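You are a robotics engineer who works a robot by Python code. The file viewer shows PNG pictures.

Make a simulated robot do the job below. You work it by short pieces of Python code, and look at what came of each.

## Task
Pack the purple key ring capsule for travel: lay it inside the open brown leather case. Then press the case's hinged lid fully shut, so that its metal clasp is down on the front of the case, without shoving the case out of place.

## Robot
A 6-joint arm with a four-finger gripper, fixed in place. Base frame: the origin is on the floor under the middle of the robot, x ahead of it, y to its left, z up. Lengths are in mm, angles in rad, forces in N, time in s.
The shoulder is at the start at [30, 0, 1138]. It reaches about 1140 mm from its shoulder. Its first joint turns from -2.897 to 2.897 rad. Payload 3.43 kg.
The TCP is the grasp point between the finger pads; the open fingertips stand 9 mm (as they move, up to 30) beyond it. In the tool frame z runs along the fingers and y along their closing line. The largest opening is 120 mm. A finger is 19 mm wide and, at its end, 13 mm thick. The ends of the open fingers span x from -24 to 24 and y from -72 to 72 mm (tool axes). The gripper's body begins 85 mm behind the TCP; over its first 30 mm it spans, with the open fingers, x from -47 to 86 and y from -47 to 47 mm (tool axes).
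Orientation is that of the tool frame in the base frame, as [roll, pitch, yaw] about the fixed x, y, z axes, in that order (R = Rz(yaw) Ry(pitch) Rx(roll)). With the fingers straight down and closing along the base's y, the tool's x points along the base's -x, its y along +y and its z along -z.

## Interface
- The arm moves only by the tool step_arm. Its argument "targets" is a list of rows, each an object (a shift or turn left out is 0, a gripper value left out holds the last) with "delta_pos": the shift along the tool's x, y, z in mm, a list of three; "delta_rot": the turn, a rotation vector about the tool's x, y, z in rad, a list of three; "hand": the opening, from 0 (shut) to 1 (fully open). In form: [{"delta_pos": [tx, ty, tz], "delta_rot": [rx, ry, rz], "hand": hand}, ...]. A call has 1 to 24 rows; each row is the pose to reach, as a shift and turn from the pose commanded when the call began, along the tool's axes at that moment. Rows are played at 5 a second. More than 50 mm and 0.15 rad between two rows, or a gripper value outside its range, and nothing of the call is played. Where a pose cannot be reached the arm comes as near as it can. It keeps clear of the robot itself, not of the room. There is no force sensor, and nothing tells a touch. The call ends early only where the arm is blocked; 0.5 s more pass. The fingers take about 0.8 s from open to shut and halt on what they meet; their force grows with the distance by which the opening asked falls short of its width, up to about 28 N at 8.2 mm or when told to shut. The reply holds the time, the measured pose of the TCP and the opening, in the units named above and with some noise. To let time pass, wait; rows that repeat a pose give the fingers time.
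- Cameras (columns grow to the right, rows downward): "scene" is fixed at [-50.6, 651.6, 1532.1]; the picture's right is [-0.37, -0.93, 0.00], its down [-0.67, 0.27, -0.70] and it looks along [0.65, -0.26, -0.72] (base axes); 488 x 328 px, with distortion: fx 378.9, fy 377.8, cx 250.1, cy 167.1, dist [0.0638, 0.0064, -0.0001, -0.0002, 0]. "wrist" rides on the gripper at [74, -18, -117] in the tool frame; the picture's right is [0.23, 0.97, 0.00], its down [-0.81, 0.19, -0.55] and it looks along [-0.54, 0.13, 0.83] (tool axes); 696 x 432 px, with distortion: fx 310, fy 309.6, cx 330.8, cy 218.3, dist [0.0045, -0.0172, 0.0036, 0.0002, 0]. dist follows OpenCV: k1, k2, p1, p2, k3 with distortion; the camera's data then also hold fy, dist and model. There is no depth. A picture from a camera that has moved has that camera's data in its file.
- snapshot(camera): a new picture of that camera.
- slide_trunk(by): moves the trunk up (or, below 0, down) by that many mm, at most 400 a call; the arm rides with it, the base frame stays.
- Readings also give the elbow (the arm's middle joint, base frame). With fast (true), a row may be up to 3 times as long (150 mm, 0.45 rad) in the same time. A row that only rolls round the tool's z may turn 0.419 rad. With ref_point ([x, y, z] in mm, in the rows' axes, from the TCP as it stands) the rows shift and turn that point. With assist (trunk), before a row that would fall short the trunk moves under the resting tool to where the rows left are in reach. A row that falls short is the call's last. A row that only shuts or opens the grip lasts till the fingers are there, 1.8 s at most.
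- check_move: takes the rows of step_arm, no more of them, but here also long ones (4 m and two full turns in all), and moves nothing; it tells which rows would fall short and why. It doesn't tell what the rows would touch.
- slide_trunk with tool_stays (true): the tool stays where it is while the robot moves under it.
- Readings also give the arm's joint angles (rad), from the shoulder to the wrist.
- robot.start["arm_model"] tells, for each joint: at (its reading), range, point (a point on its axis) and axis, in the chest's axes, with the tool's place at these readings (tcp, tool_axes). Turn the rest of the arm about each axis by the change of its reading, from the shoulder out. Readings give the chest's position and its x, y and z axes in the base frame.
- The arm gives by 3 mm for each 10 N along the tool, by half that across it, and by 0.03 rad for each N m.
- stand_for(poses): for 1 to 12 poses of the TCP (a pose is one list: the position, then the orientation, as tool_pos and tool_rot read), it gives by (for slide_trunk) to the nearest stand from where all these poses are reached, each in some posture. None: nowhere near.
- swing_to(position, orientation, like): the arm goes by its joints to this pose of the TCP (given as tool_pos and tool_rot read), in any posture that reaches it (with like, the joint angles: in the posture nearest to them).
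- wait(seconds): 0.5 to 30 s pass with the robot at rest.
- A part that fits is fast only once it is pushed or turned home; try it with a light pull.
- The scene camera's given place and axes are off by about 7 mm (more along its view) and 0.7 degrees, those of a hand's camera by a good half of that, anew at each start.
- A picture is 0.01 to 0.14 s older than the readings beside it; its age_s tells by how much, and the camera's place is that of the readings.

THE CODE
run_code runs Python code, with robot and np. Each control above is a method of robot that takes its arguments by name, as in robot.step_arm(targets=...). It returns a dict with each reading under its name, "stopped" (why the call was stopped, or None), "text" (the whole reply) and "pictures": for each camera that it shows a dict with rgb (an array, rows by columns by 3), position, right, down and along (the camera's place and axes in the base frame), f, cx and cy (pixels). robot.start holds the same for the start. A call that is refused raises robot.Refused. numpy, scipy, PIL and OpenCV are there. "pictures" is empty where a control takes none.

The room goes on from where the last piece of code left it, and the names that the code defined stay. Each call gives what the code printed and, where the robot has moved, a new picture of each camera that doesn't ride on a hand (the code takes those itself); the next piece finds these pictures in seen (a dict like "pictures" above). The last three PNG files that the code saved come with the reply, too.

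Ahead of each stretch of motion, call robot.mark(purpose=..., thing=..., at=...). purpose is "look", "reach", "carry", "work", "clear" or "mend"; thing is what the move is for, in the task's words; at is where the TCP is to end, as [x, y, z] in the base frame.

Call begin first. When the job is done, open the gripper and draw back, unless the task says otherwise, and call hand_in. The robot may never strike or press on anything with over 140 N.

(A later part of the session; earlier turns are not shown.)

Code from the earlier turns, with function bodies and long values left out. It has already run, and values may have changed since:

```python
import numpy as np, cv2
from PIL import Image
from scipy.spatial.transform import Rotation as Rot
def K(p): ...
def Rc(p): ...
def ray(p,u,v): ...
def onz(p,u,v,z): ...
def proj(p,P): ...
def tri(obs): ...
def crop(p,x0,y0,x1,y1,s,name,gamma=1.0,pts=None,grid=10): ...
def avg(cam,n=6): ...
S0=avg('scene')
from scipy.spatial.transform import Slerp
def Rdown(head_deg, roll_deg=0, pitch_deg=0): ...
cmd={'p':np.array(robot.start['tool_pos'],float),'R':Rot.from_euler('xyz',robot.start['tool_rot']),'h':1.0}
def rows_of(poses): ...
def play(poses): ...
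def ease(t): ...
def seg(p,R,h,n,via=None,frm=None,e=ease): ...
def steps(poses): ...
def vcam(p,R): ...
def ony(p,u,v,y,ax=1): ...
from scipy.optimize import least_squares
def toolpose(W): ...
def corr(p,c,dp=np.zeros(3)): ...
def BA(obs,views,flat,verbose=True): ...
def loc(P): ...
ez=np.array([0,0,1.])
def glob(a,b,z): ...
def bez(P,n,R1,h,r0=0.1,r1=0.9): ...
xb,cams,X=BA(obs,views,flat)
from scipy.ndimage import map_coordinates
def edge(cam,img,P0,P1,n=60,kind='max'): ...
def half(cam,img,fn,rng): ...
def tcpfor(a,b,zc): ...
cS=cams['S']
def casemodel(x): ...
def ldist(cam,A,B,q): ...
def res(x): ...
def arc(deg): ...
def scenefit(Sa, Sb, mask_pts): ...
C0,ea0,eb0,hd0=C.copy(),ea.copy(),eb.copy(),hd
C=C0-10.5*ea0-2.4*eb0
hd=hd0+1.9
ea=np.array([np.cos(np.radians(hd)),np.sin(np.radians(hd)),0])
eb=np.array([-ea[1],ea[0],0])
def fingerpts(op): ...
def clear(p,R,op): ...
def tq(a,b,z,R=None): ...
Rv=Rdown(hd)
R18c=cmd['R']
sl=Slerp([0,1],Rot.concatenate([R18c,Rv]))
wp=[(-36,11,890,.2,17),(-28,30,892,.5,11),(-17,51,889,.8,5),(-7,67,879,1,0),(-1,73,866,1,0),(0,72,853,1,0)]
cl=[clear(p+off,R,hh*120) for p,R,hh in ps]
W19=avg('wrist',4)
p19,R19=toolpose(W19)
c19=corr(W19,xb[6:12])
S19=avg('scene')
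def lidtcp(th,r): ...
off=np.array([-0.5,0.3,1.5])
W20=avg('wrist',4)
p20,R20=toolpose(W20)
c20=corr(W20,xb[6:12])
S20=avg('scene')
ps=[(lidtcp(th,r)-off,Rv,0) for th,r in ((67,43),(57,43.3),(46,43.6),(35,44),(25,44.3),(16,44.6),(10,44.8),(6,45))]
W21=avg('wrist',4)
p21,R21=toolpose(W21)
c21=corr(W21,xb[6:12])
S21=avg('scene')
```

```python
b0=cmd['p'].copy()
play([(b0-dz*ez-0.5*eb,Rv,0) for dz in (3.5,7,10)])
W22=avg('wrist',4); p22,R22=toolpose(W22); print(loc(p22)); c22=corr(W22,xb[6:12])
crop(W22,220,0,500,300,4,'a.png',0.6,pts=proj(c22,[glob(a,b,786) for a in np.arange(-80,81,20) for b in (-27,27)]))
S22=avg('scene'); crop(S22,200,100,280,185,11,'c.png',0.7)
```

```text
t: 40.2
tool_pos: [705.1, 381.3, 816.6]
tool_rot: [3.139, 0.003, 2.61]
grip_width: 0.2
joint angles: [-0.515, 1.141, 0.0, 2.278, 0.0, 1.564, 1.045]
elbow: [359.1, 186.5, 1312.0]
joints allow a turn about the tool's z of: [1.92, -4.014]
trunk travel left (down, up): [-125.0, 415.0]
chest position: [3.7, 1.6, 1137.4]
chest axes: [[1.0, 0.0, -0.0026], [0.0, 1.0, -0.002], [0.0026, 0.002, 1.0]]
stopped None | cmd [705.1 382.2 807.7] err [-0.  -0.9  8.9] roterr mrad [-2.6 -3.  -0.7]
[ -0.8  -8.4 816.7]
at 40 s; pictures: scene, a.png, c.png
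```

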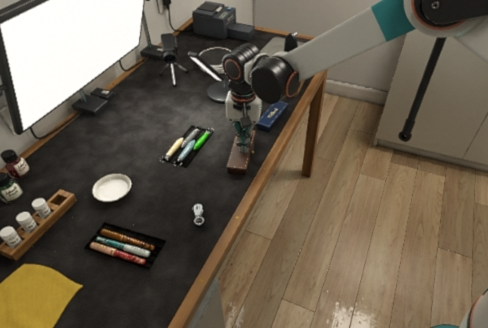

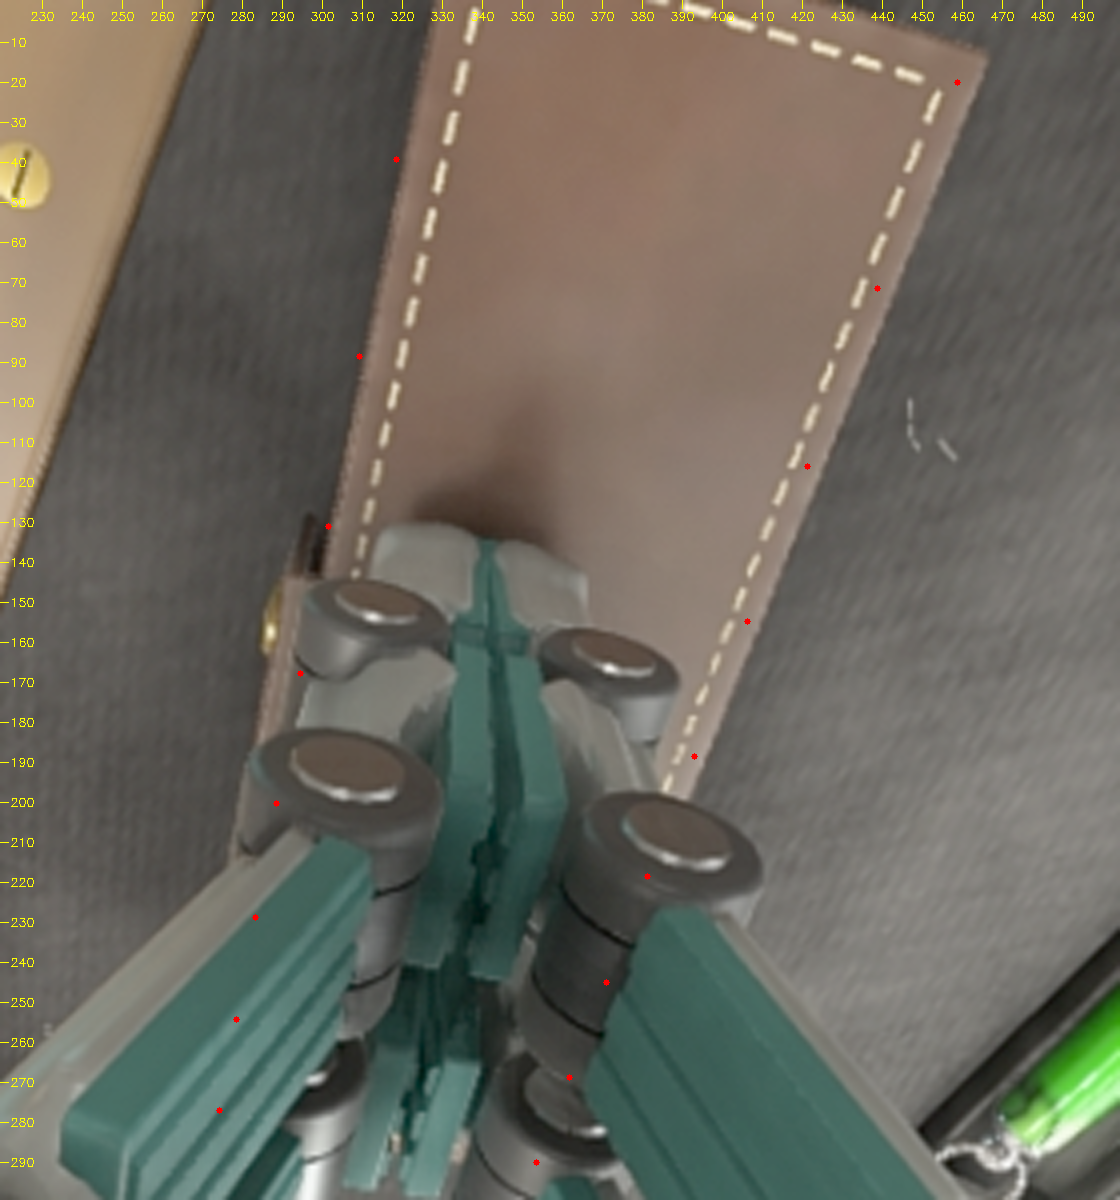

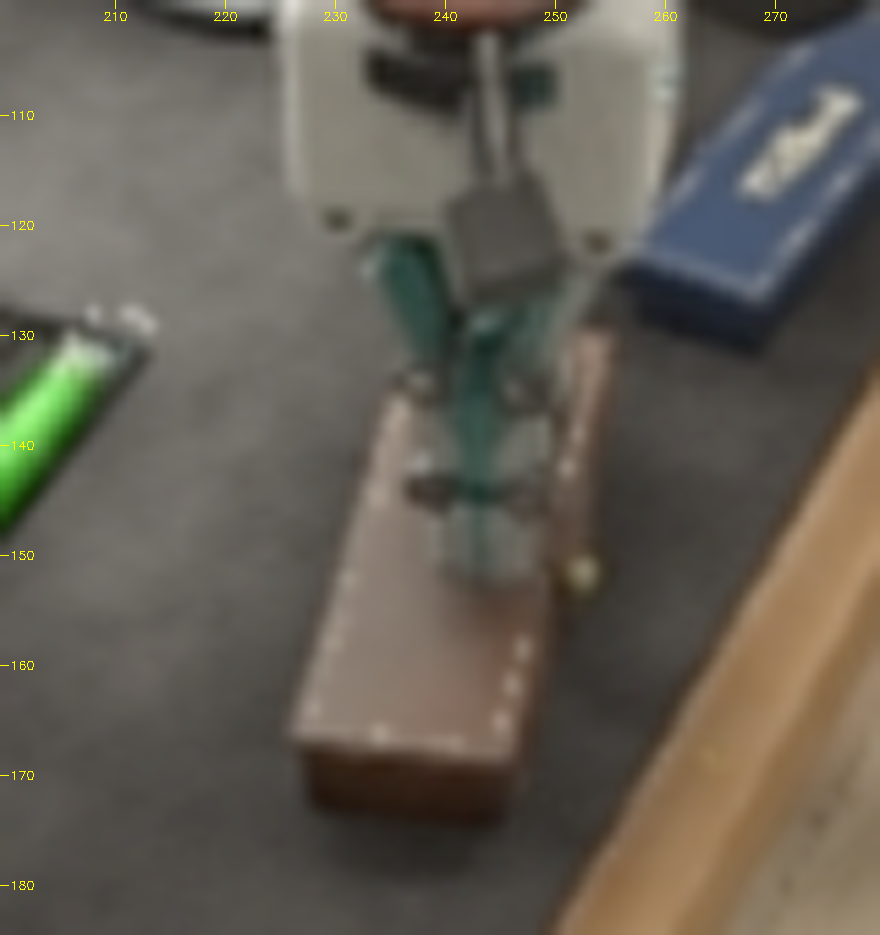

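```python
from scipy import ndimage as ndi
def stitches(W,cam,z=788,box=(290,0,470,200),th=18):
    x0,y0,x1,y1=box; g=W['rgb'][...,1].astype(float); d=g-ndi.median_filter(g,15); m=np.zeros_like(d,bool); m[y0:y1,x0:x1]=d[y0:y1,x0:x1]>th
    L,n=ndi.label(m); out=[]
    for i in range(1,n+1):
        k=L==i
        if 8<=k.sum()<=60:
            v,u=ndi.center_of_mass(d*k); out.append(loc(onz(cam,u,v,z)))
    return np.array(out)
for nm,W,cam in (('W21',W21,c21),('W22',W22,c22)):
    s=stitches(W,cam); print(nm,'cam',loc(cam['position']))
    for lab,k in (('front',(abs(s[:,1]+23)<2)&(s[:,0]<-24)&(s[:,0]>-72)),('back',(abs(s[:,1]-24.5)<2)&(s[:,0]<0)&(s[:,0]>-72))):
        a=np.sort(s[k,0]); print(lab,a,np.round(s[k,1].mean(),1), 'pitch %.3f'%np.polyfit(np.round((a-a[0])/np.median(np.diff(a))),a,1)[0])
def ona(cam,u,v,a):
    o,d=ray(cam,u,v); t=(a-(o-C)@ea)/(d@ea); return loc(o+d*t)
print(ona(c22,290.5,144,-12.2),ona(c22,296.5,128,-12.2),ona(c21,288,145,-12.2),ona(c21,292.5,127.5,-12.2))
crop(W22,275,115,320,175,16,'a.png',0.6,grid=5)
crop(S22,218,155,255,180,24,'b.png',0.6,grid=5)
crop(S19,218,155,255,180,24,'c.png',0.6,grid=5)
```

```text
W21 cam [-70.1 -24.  938.9]
front [-68.9 -64.2 -59.7 -55.  -50.5 -45.9 -41.2 -36.6 -32.1 -27.5] -21.4 pitch 4.598
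back [-68.5 -64.2 -59.5 -55.1 -50.7 -46.1 -41.6 -37.2 -32.7 -28.2 -23.7 -19.2
 -14.6 -10.3  -5.8  -1.3] 25.2 pitch 4.485
W22 cam [-69.6 -25.  934.7]
front [-68.6 -64.1 -59.6 -55.2 -50.7 -46.2 -41.7 -37.2 -32.7 -28.3] -22.4 pitch 4.480
back [-68.3 -63.8 -59.2 -54.8 -50.3 -45.7 -41.3 -36.8 -32.4 -27.7 -23.3 -18.8
 -14.4  -9.8  -5.3  -0.9] 24.5 pitch 4.494
[-12.2 -31.2 785.6] [-12.2 -30.5 759.2] [-12.2 -31.  790. ] [-12.2 -31.5 761.8]
at 40 s; pictures: a.png, b.png, c.png
```

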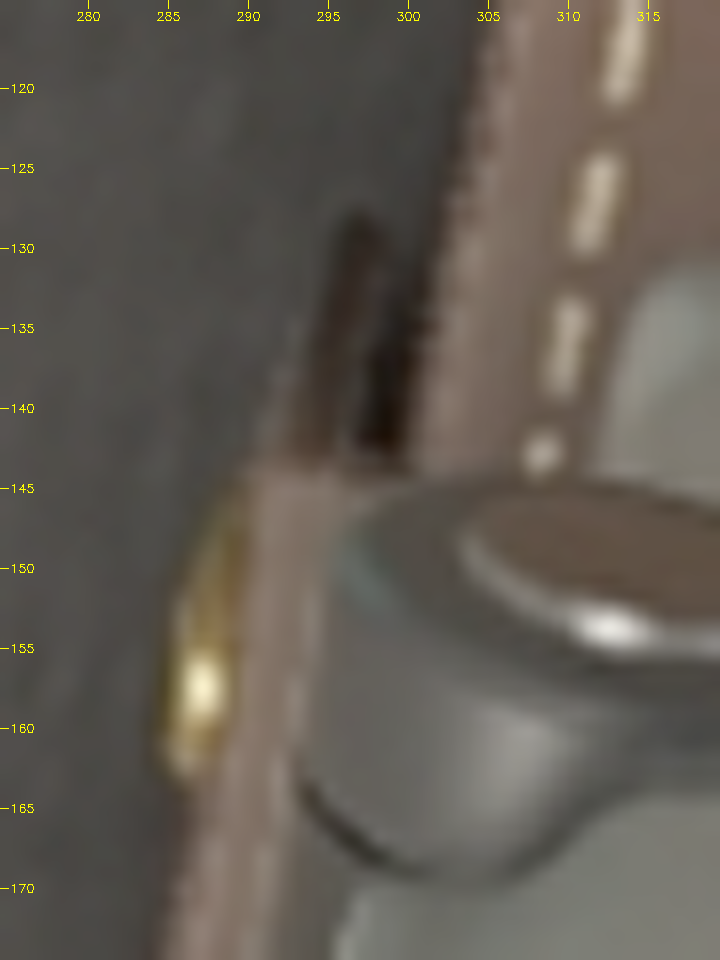

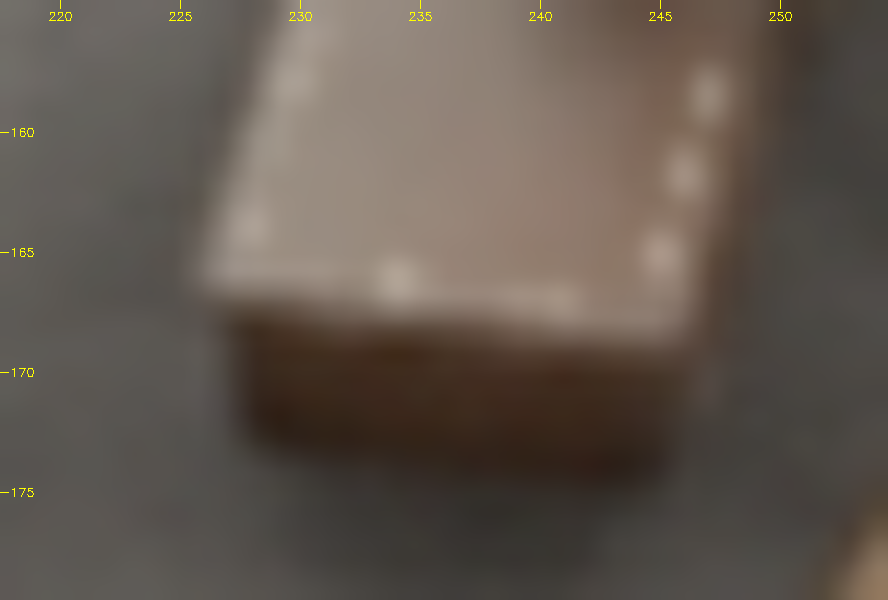

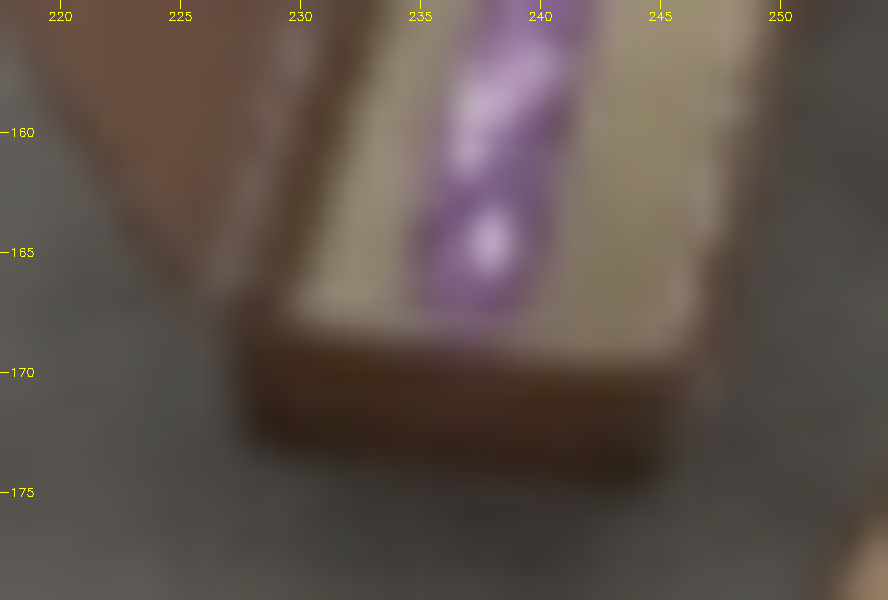

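```python
b0=cmd['p'].copy(); d=11.3*ea0+2.7*eb0
robot.mark(purpose="mend",thing="brown leather case",at=(p22+d).tolist())
play([(b0+2.2*ez+d*t,Rdown(hd-1.9*t),0) for t in (0.1,0.4,0.75,1.0)])
W23=avg('wrist',4); p23,R23=toolpose(W23); print(loc(p23)); c23=corr(W23,xb[6:12])
S23=avg('scene')
pts=[(a,b,765) for a in np.arange(-104,-70,2) for b in np.arange(-40,34,2)]
Csave=(C,ea,eb); C,ea,eb=C0,ea0,eb0
crop(W23,220,0,500,300,4,'a.png',0.6,pts=proj(c23,[glob(a,b,788) for a in np.arange(-82.3,81,20) for b in (-26.5,28)]))
s=stitches(W23,c23,787.5); print(s[(s[:,0]<-30)&(abs(abs(s[:,1])-23)<5)][:,:2].round(1).tolist())
C,ea,eb=Csave
crop(S23,200,100,280,185,11,'c.png',0.7)
```

```text
t: 41.4
tool_pos: [712.7, 378.7, 815.9]
tool_rot: [-3.137, -0.012, 2.579]
grip_width: 0.2
joint angles: [-0.503, 1.161, 0.0, 2.251, 0.009, 1.578, 1.065]
elbow: [364.4, 185.1, 1302.6]
joints allow a turn about the tool's z of: [1.92, -4.014]
trunk travel left (down, up): [-125.0, 415.0]
chest position: [3.5, 1.9, 1137.2]
chest axes: [[1.0, 0.0, -0.0025], [0.0, 1.0, -0.0022], [0.0025, 0.0022, 1.0]]
stopped None | cmd [716.1 378.5 809.9] err [-3.4  0.2  6. ] roterr mrad [ 4.6 12.  -2.9]
[  8.   -7.8 815.8]
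[[-84.4, 18.6], [-80.0, 18.7], [-65.2, -27.9], [-75.4, 18.8], [-60.7, -27.8], [-70.9, 18.9], [-56.2, -27.7], [-66.5, 19.0], [-51.8, -27.6], [-63.3, 22.3], [-61.9, 19.2], [-47.3, -27.5], [-57.4, 19.2], [-42.8, -27.4], [-52.9, 19.4], [-50.2, 22.6], [-38.2, -27.2], [-48.5, 19.5], [-33.8, -27.1], [-43.9, 19.6], [-39.5, 19.7], [-34.9, 19.8], [-30.5, 19.9]]
at 41 s; pictures: scene, a.png, c.png
```

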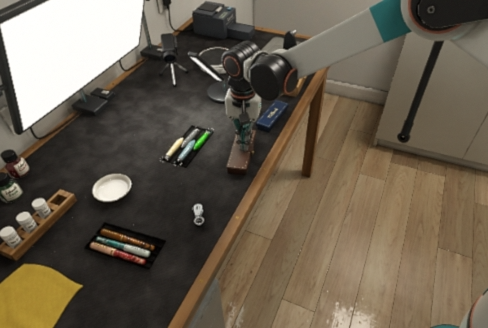

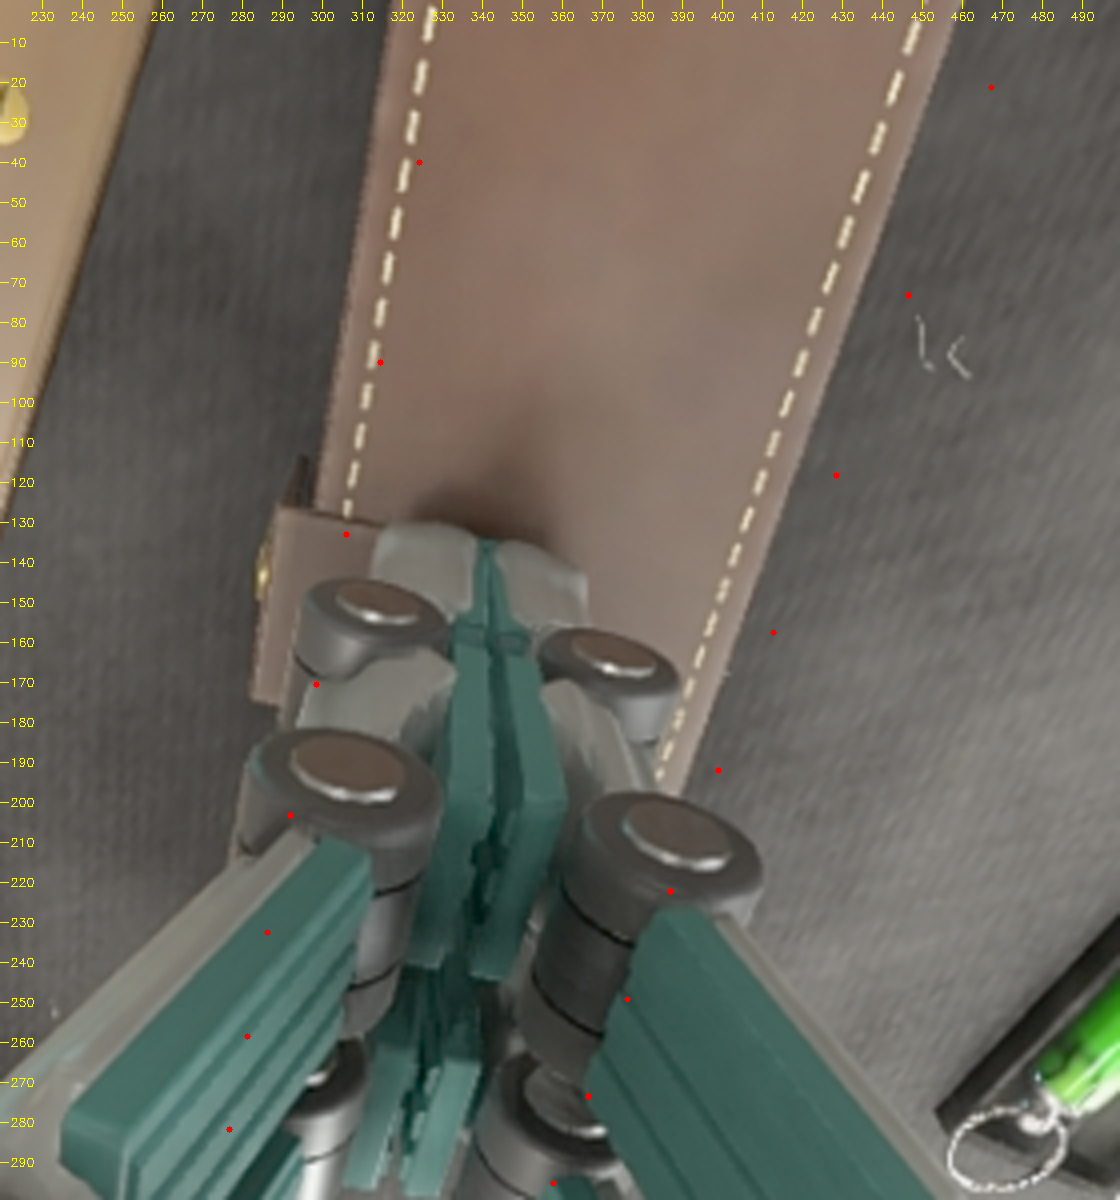

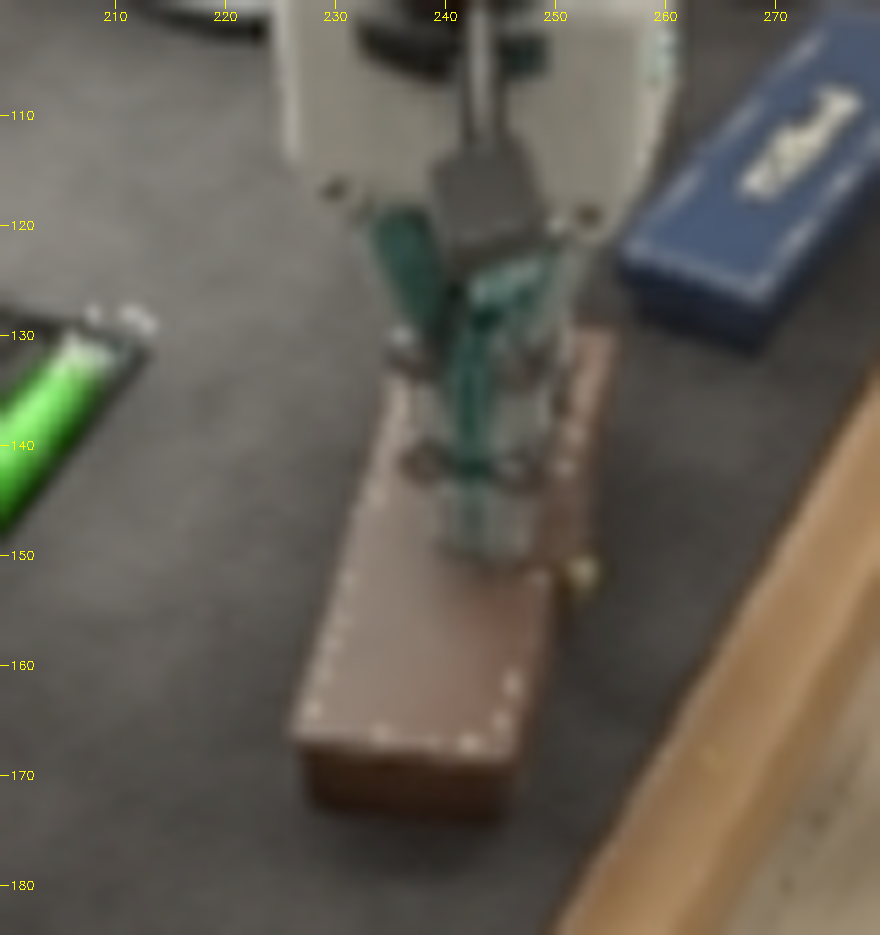

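```python
off=np.array([-0.5,-0.5,2.5]); Rv0=Rdown(hd0)
robot.mark(purpose="mend",thing="brown leather case",at=(C0-106.5*ea0+797*ez).tolist())
wp=[(9,-7.5,822),(0,-7,832),(-28,-5,838),(-66,-3,838),(-99,-1,834),(-114,0,822),(-117,0,808),(-115,0,798)]
ps=[(glob(*w)-off,Rv0,0) for w in wp]; print(steps(ps))
play(ps)
W24=avg('wrist',4); p24,R24=toolpose(W24); print(loc(p24)); c24=corr(W24,xb[6:12])
crop(W24,220,100,440,340,4,'a.png',0.6,pts=proj(c24,[glob(-82.5,b,z) for b in (-26.5,28) for z in (787,758.3)]))
S24=avg('scene'); crop(S24,200,100,280,195,10,'c.png',0.7)
```

```text
(np.float64(38.05259518088086), 0.0)
t: 43.4
tool_pos: [608.0, 449.0, 798.3]
tool_rot: [3.14, -0.003, 2.579]
grip_width: 0.2
joint angles: [-0.658, 1.093, 0.0, 2.402, 0.002, 1.567, 1.22]
elbow: [321.5, 225.5, 1331.5]
joints allow a turn about the tool's z of: [1.745, -4.189]
trunk travel left (down, up): [-125.0, 415.0]
chest position: [3.6, 3.0, 1137.1]
chest axes: [[1.0, 0.0001, -0.0035], [-0.0001, 1.0, -0.003], [0.0035, 0.003, 1.0]]
stopped None | cmd [610.1 448.3 795.5] err [-2.1  0.7  2.8] roterr mrad [-1.6  3.  -2.9]
[-117.4   -0.2  797.4]
at 43 s; pictures: scene, a.png, c.png
```

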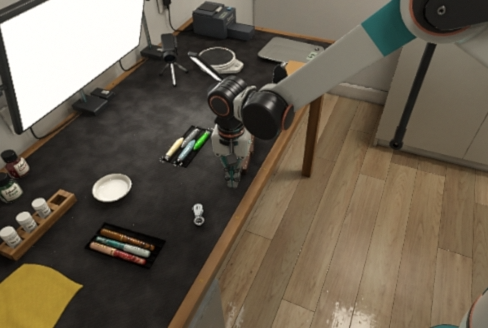

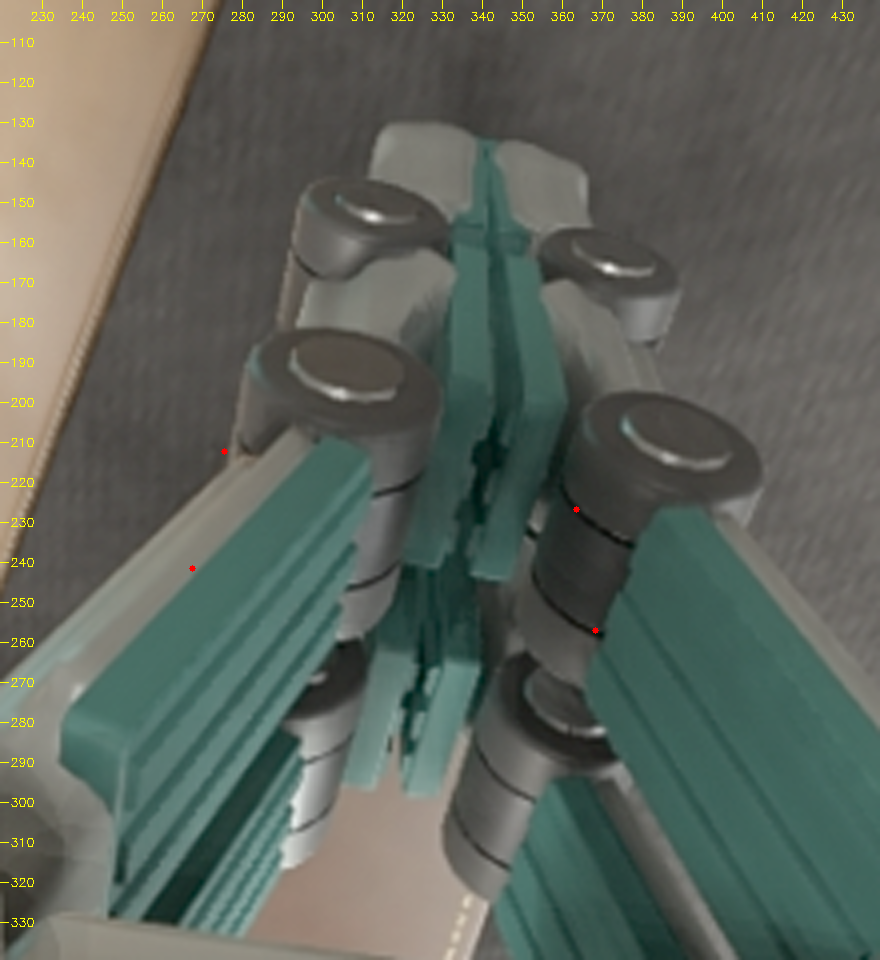

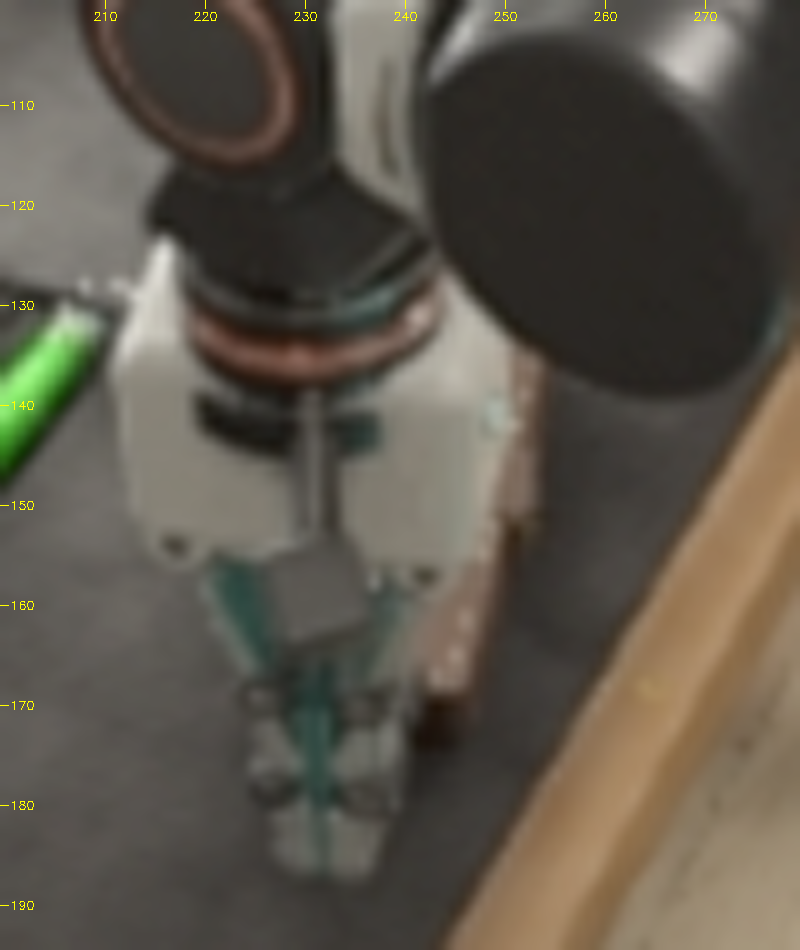

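```python
b0=cmd['p'].copy(); print((p24-C0)@ea0,(p24-C0)@eb0)
play([(b0+da*ea0+db*eb0,Rv0,0) for da,db in ((5,0),(10.5,0),(15,2),(18.5,3.6),(20.5,4.5))])
W25=avg('wrist',3); p25,R25=toolpose(W25); print((p25-C0)@ea0,(p25-C0)@eb0)
S25=avg('scene'); crop(S25,200,100,280,195,10,'c.png',0.7,pts=proj(cS,[C0-82.5*ea0-26.5*eb0+787*ez,C0-29.5*eb0+787*ez]))
```

```text
-127.78532764931019 -6.489976767690093
t: 44.9
tool_pos: [628.3, 440.0, 798.6]
tool_rot: [3.14, -0.003, 2.579]
grip_width: 0.2
joint angles: [-0.632, 1.112, 0.0, 2.377, 0.003, 1.567, 1.192]
elbow: [330.2, 220.7, 1324.3]
joints allow a turn about the tool's z of: [1.745, -4.189]
trunk travel left (down, up): [-125.0, 415.0]
chest position: [3.5, 2.9, 1137.1]
chest axes: [[1.0, 0.0, -0.0035], [0.0, 1.0, -0.0029], [0.0035, 0.0029, 1.0]]
stopped None | cmd [629.8 441.1 795.5] err [-1.5 -1.1  3.1] roterr mrad [-1.6  3.  -2.9]
-104.26181140255896 -2.2074844507747264
at 45 s; pictures: scene, c.png
```

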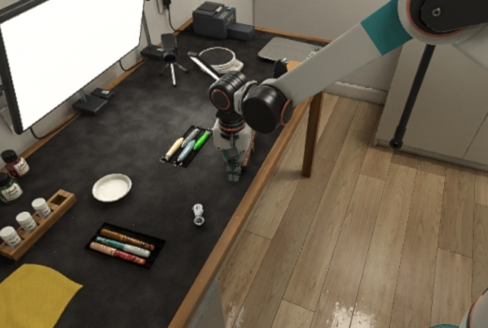

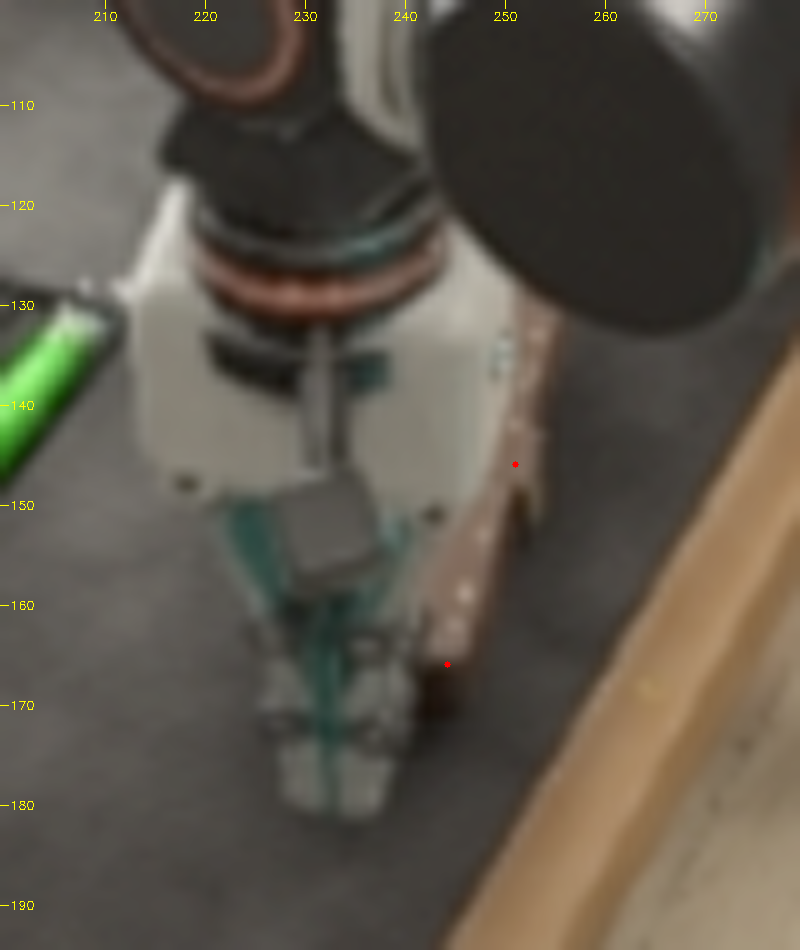

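```python
E=C0-125*ea0-85*eb0+925*ez
robot.mark(purpose="clear",thing="brown leather case",at=E.tolist())
b0=cmd['p'].copy()
ps=[(b0-6*ea0+2*ez,Rv0,0),(b0-14*ea0+14*ez,Rv0,0)]
ps+=seg(E,Rdown(hd0+12),1.0,6,via=b0-28*ea0-15*eb0+90*ez,frm=ps[-1],e=lambda t:t*(1.25-0.25*t)); print(steps(ps))
play(ps)
W26=avg('wrist'); c26=corr(W26,xb[6:12])
q=proj(c26,C0+775*ez)[0]; print(q)
Image.fromarray((255*(W26['rgb']/255)**0.7).astype(np.uint8)).resize((1392,864),Image.BICUBIC).save('a.png')
crop(W26,int(q[0])-70,int(q[1])-80,int(q[0])+80,int(q[1])+60,7,'b.png',0.6)
S26=avg('scene'); crop(S26,130,70,310,240,6,'c.png',0.7)
```

```text
(np.float64(30.642494188264923), 0.04217879025652962)
t: 46.9
tool_pos: [568.0, 380.6, 928.2]
tool_rot: [3.139, -0.001, 2.784]
grip_width: 119.5
joint angles: [-0.614, 0.742, 0.0, 2.353, 0.002, 1.564, 0.974]
elbow: [259.3, 163.3, 1445.4]
joints allow a turn about the tool's z of: [1.92, -3.84]
trunk travel left (down, up): [-125.0, 415.0]
chest position: [3.1, 2.5, 1137.1]
chest axes: [[1.0, 0.0, -0.0031], [-0.0001, 1.0, -0.0025], [0.0031, 0.0025, 1.0]]
stopped None | cmd [567.7 381.  925. ] err [ 0.3 -0.4  3.2] roterr mrad [-2.6  1.   1.5]
[352.7 250. ]
at 47 s; pictures: scene, a.png, b.png, c.png
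```

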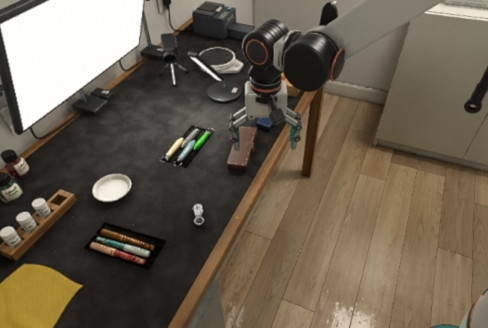

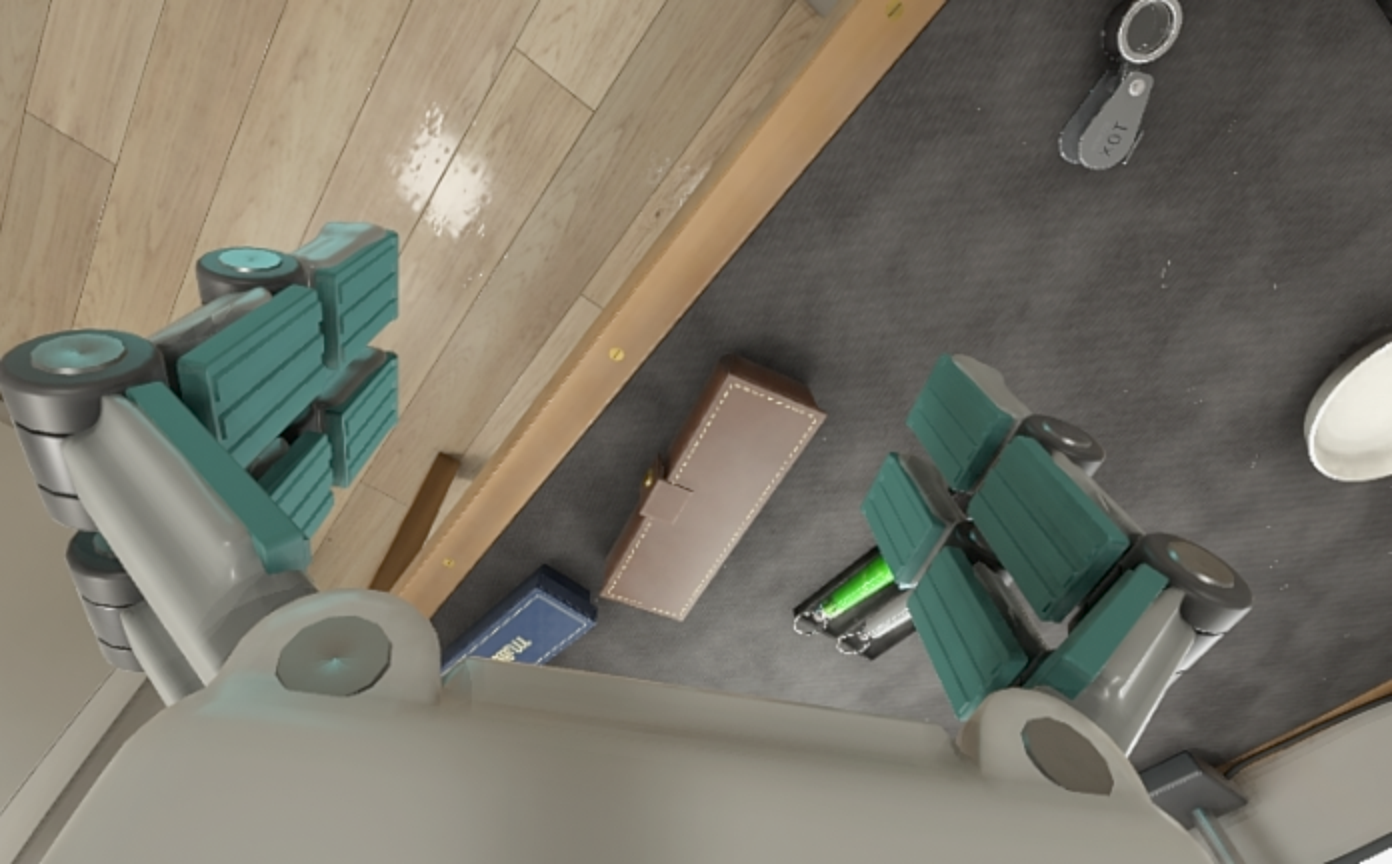

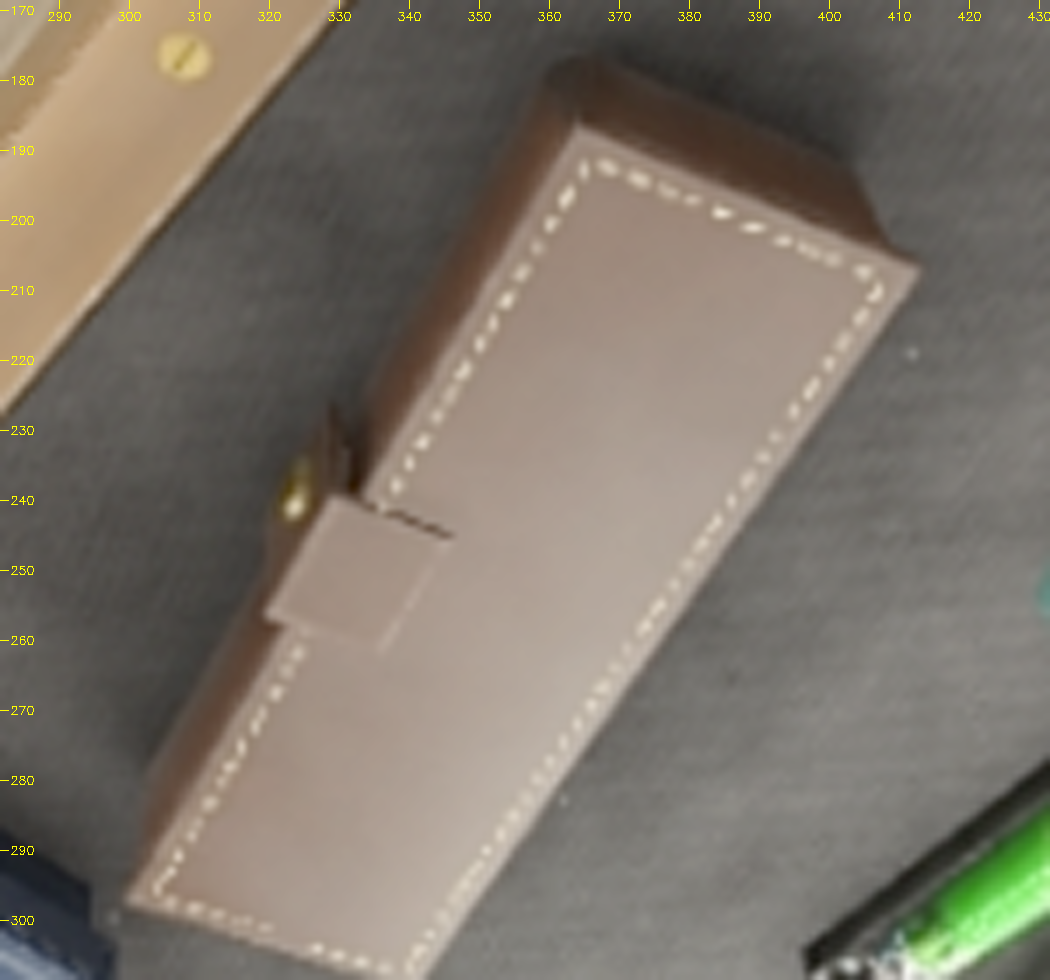

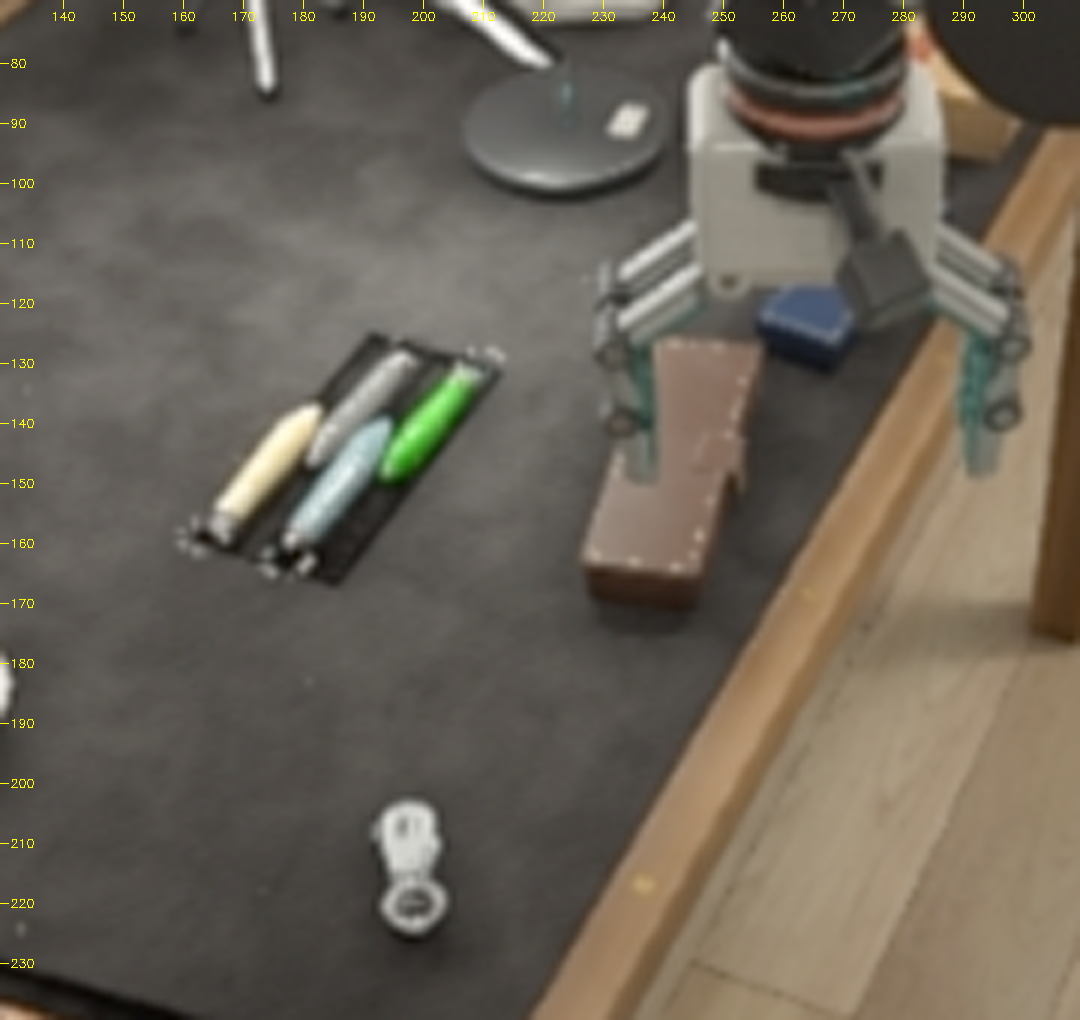

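```python
C,ea,eb=C0,ea0,eb0
crop(W26,290,280,360,320,14,'a.png',0.6,grid=5)
cn=[loc(onz(c26,*q,787)) for q in ((364,186.5),(413,206.7),(299.3,297.7),(341,309.3))]; print(cn)
print('front len',np.linalg.norm(cn[0]-cn[2]),'back len',np.linalg.norm(cn[1]-cn[3]),'centre',np.mean(cn,0),'yaw',np.degrees(np.arctan2(*(cn[2]-cn[0])[1::-1])))
for a,b in (((364,186.5),(246,165.5)),((413,206.7),(226.3,163.7)),((299.3,297.7),(256.7,126.7))):
    P,e=tri([(c26,*a),(cS,*b)]); print(loc(P),e)
dif=np.abs(S26['rgb'].astype(int)-S0['rgb'].astype(int)).max(2)
Image.fromarray(np.clip(dif*4,0,255).astype(np.uint8)).resize((976,656)).save('b.png')
```

```text
[array([-80.9, -30.5, 787. ]), array([-81.5,  23.5, 787. ]), array([ 83.6, -29.8, 787. ]), array([ 81.4,  24.7, 787. ])]
front len 164.56840511807079 back len 162.8900546977384 centre [  0.6  -3.  787. ] yaw 0.2438552670520454
[-81.8 -31.3 789. ] [0.1, 0.1]
[-80.7  24.5 784.6] [0.3, 0.3]
[ 70.3 -33.7 800.8] [1.1, 1.1]
at 47 s; pictures: a.png, b.png
```

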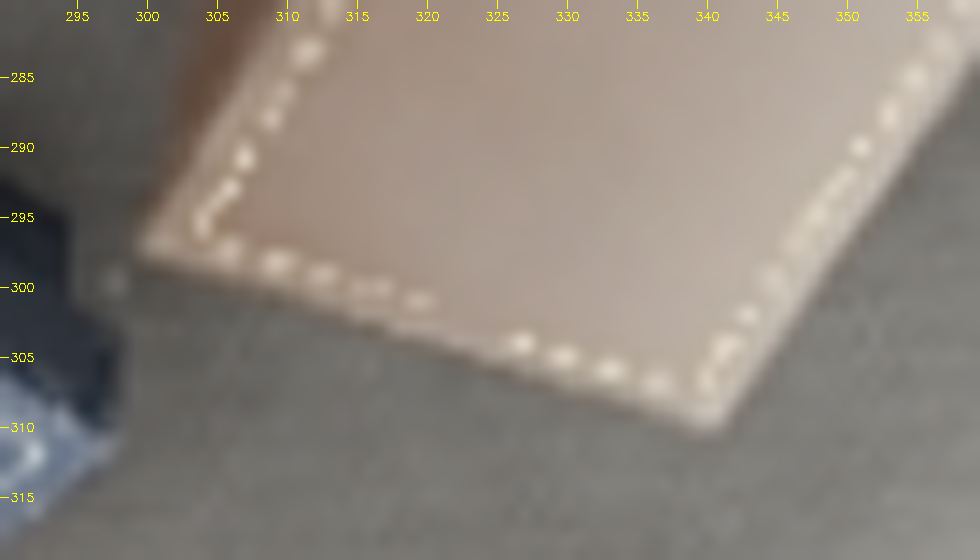

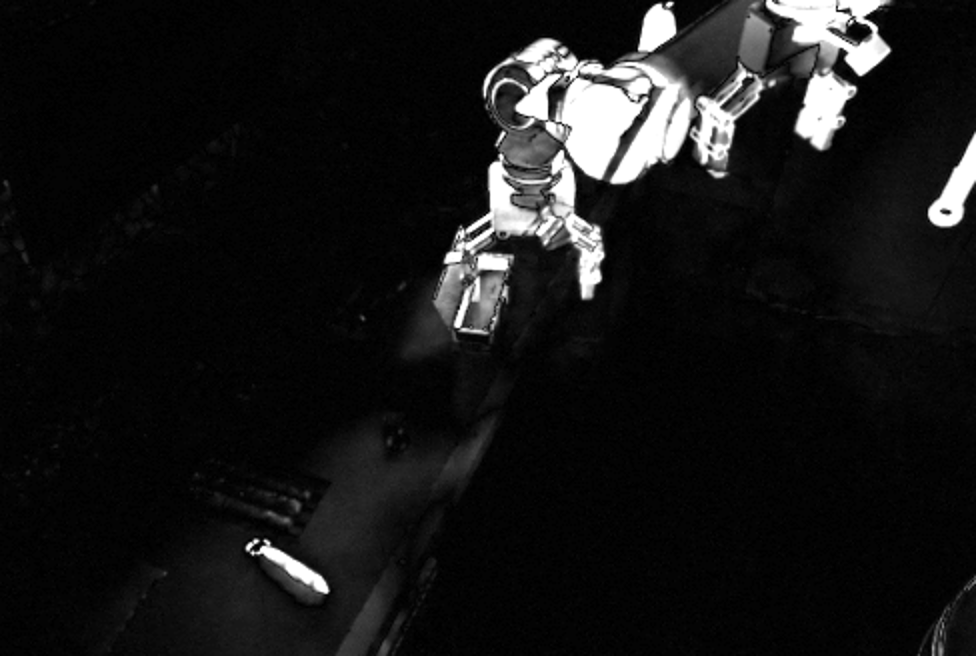

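```python
def vedge(img,us,v0,v1):
    g=img.astype(float).mean(2); out=[]
    for u in us:
        d=-np.diff(g[v0:v1,u]); i=np.argmax(d); k=slice(max(i-1,0),i+2); out.append(v0+.5+(np.arange(len(d))[k]*d[k]).sum()/d[k].sum())
    return np.round(out,2).tolist()
for nm,S in (('4.5deg',S21),('pressed',S22),('light',S23),('released',S24)): print(nm,vedge(S['rgb'],(243,244,245),165,172))
# line fits of the four lid edges in the last wrist picture
g=W26['rgb'].astype(float).mean(2)
def fitedge(A,B,ts):
    A=np.array(A,float);B=np.array(B,float);d=(B-A)/np.linalg.norm(B-A);n=np.array([-d[1],d[0]]);pts=[]
    for t in ts:
        P=A+(B-A)*t; s=np.arange(-2.25,2.3,.25); pr=np.mean([map_coordinates(g,((P+o*d)[None]+s[:,None]*n).T[::-1],order=3) for o in (-1,0,1)],0); w=np.abs(np.gradient(pr))**3; pts.append(P+n*(s*w).sum()/w.sum())
    return np.array(pts)
k=[(364,186.5),(413,206.7),(299.3,297.7),(341,310.2)]
E_={'near':fitedge(k[0],k[1],np.linspace(.08,.85,16)),'far':fitedge(k[2],k[3],np.linspace(.08,.92,16)),'front':fitedge(k[0],k[2],np.r_[np.linspace(.04,.38,10),np.linspace(.72,.95,8)]),'back':fitedge(k[1],k[3],np.linspace(.04,.96,20))}
def rs(x):
    da,db,yaw,th,L,Wd,z=x; u=np.array([np.cos(yaw),np.sin(yaw),0]); w=np.array([np.sin(yaw)*np.cos(th),-np.cos(yaw)*np.cos(th),np.sin(th)]); O=np.array([da,db,787.]); n=np.cross(u,w); r=[]
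    for nm,P in E_.items():
        for q in P:
            o,d=ray(c26,*q); o=loc(o); d=np.array([d@ea,d@eb,d[2]]); X_=o+d*((O-o)@n)/(d@n)-O
            r.append({'near':X_@u+L/2,'far':X_@u-L/2,'front':X_@w-Wd,'back':X_@w}[nm])
    return np.array(r)
s=least_squares(rs,[0,24,0,0,164,54,0]); print(s.x[:2],'yaw',np.degrees(s.x[2]),'lid angle',np.degrees(s.x[3]),s.x[4:6],'rms',s.fun.std())
```

```text
4.5deg [167.39, 167.44, 167.59]
pressed [168.73, 168.76, 168.69]
light [168.43, 168.68, 168.66]
released [168.55, 168.66, 168.64]
[ 0.6 24.3] yaw 0.48654645324125506 lid angle -0.2115220901090023 [163.6  54.2] rms 0.3052959618323922
at 47 s; pictures: none, as the robot has not moved
```

Request:
hand_in()

```text
Handed in.
```

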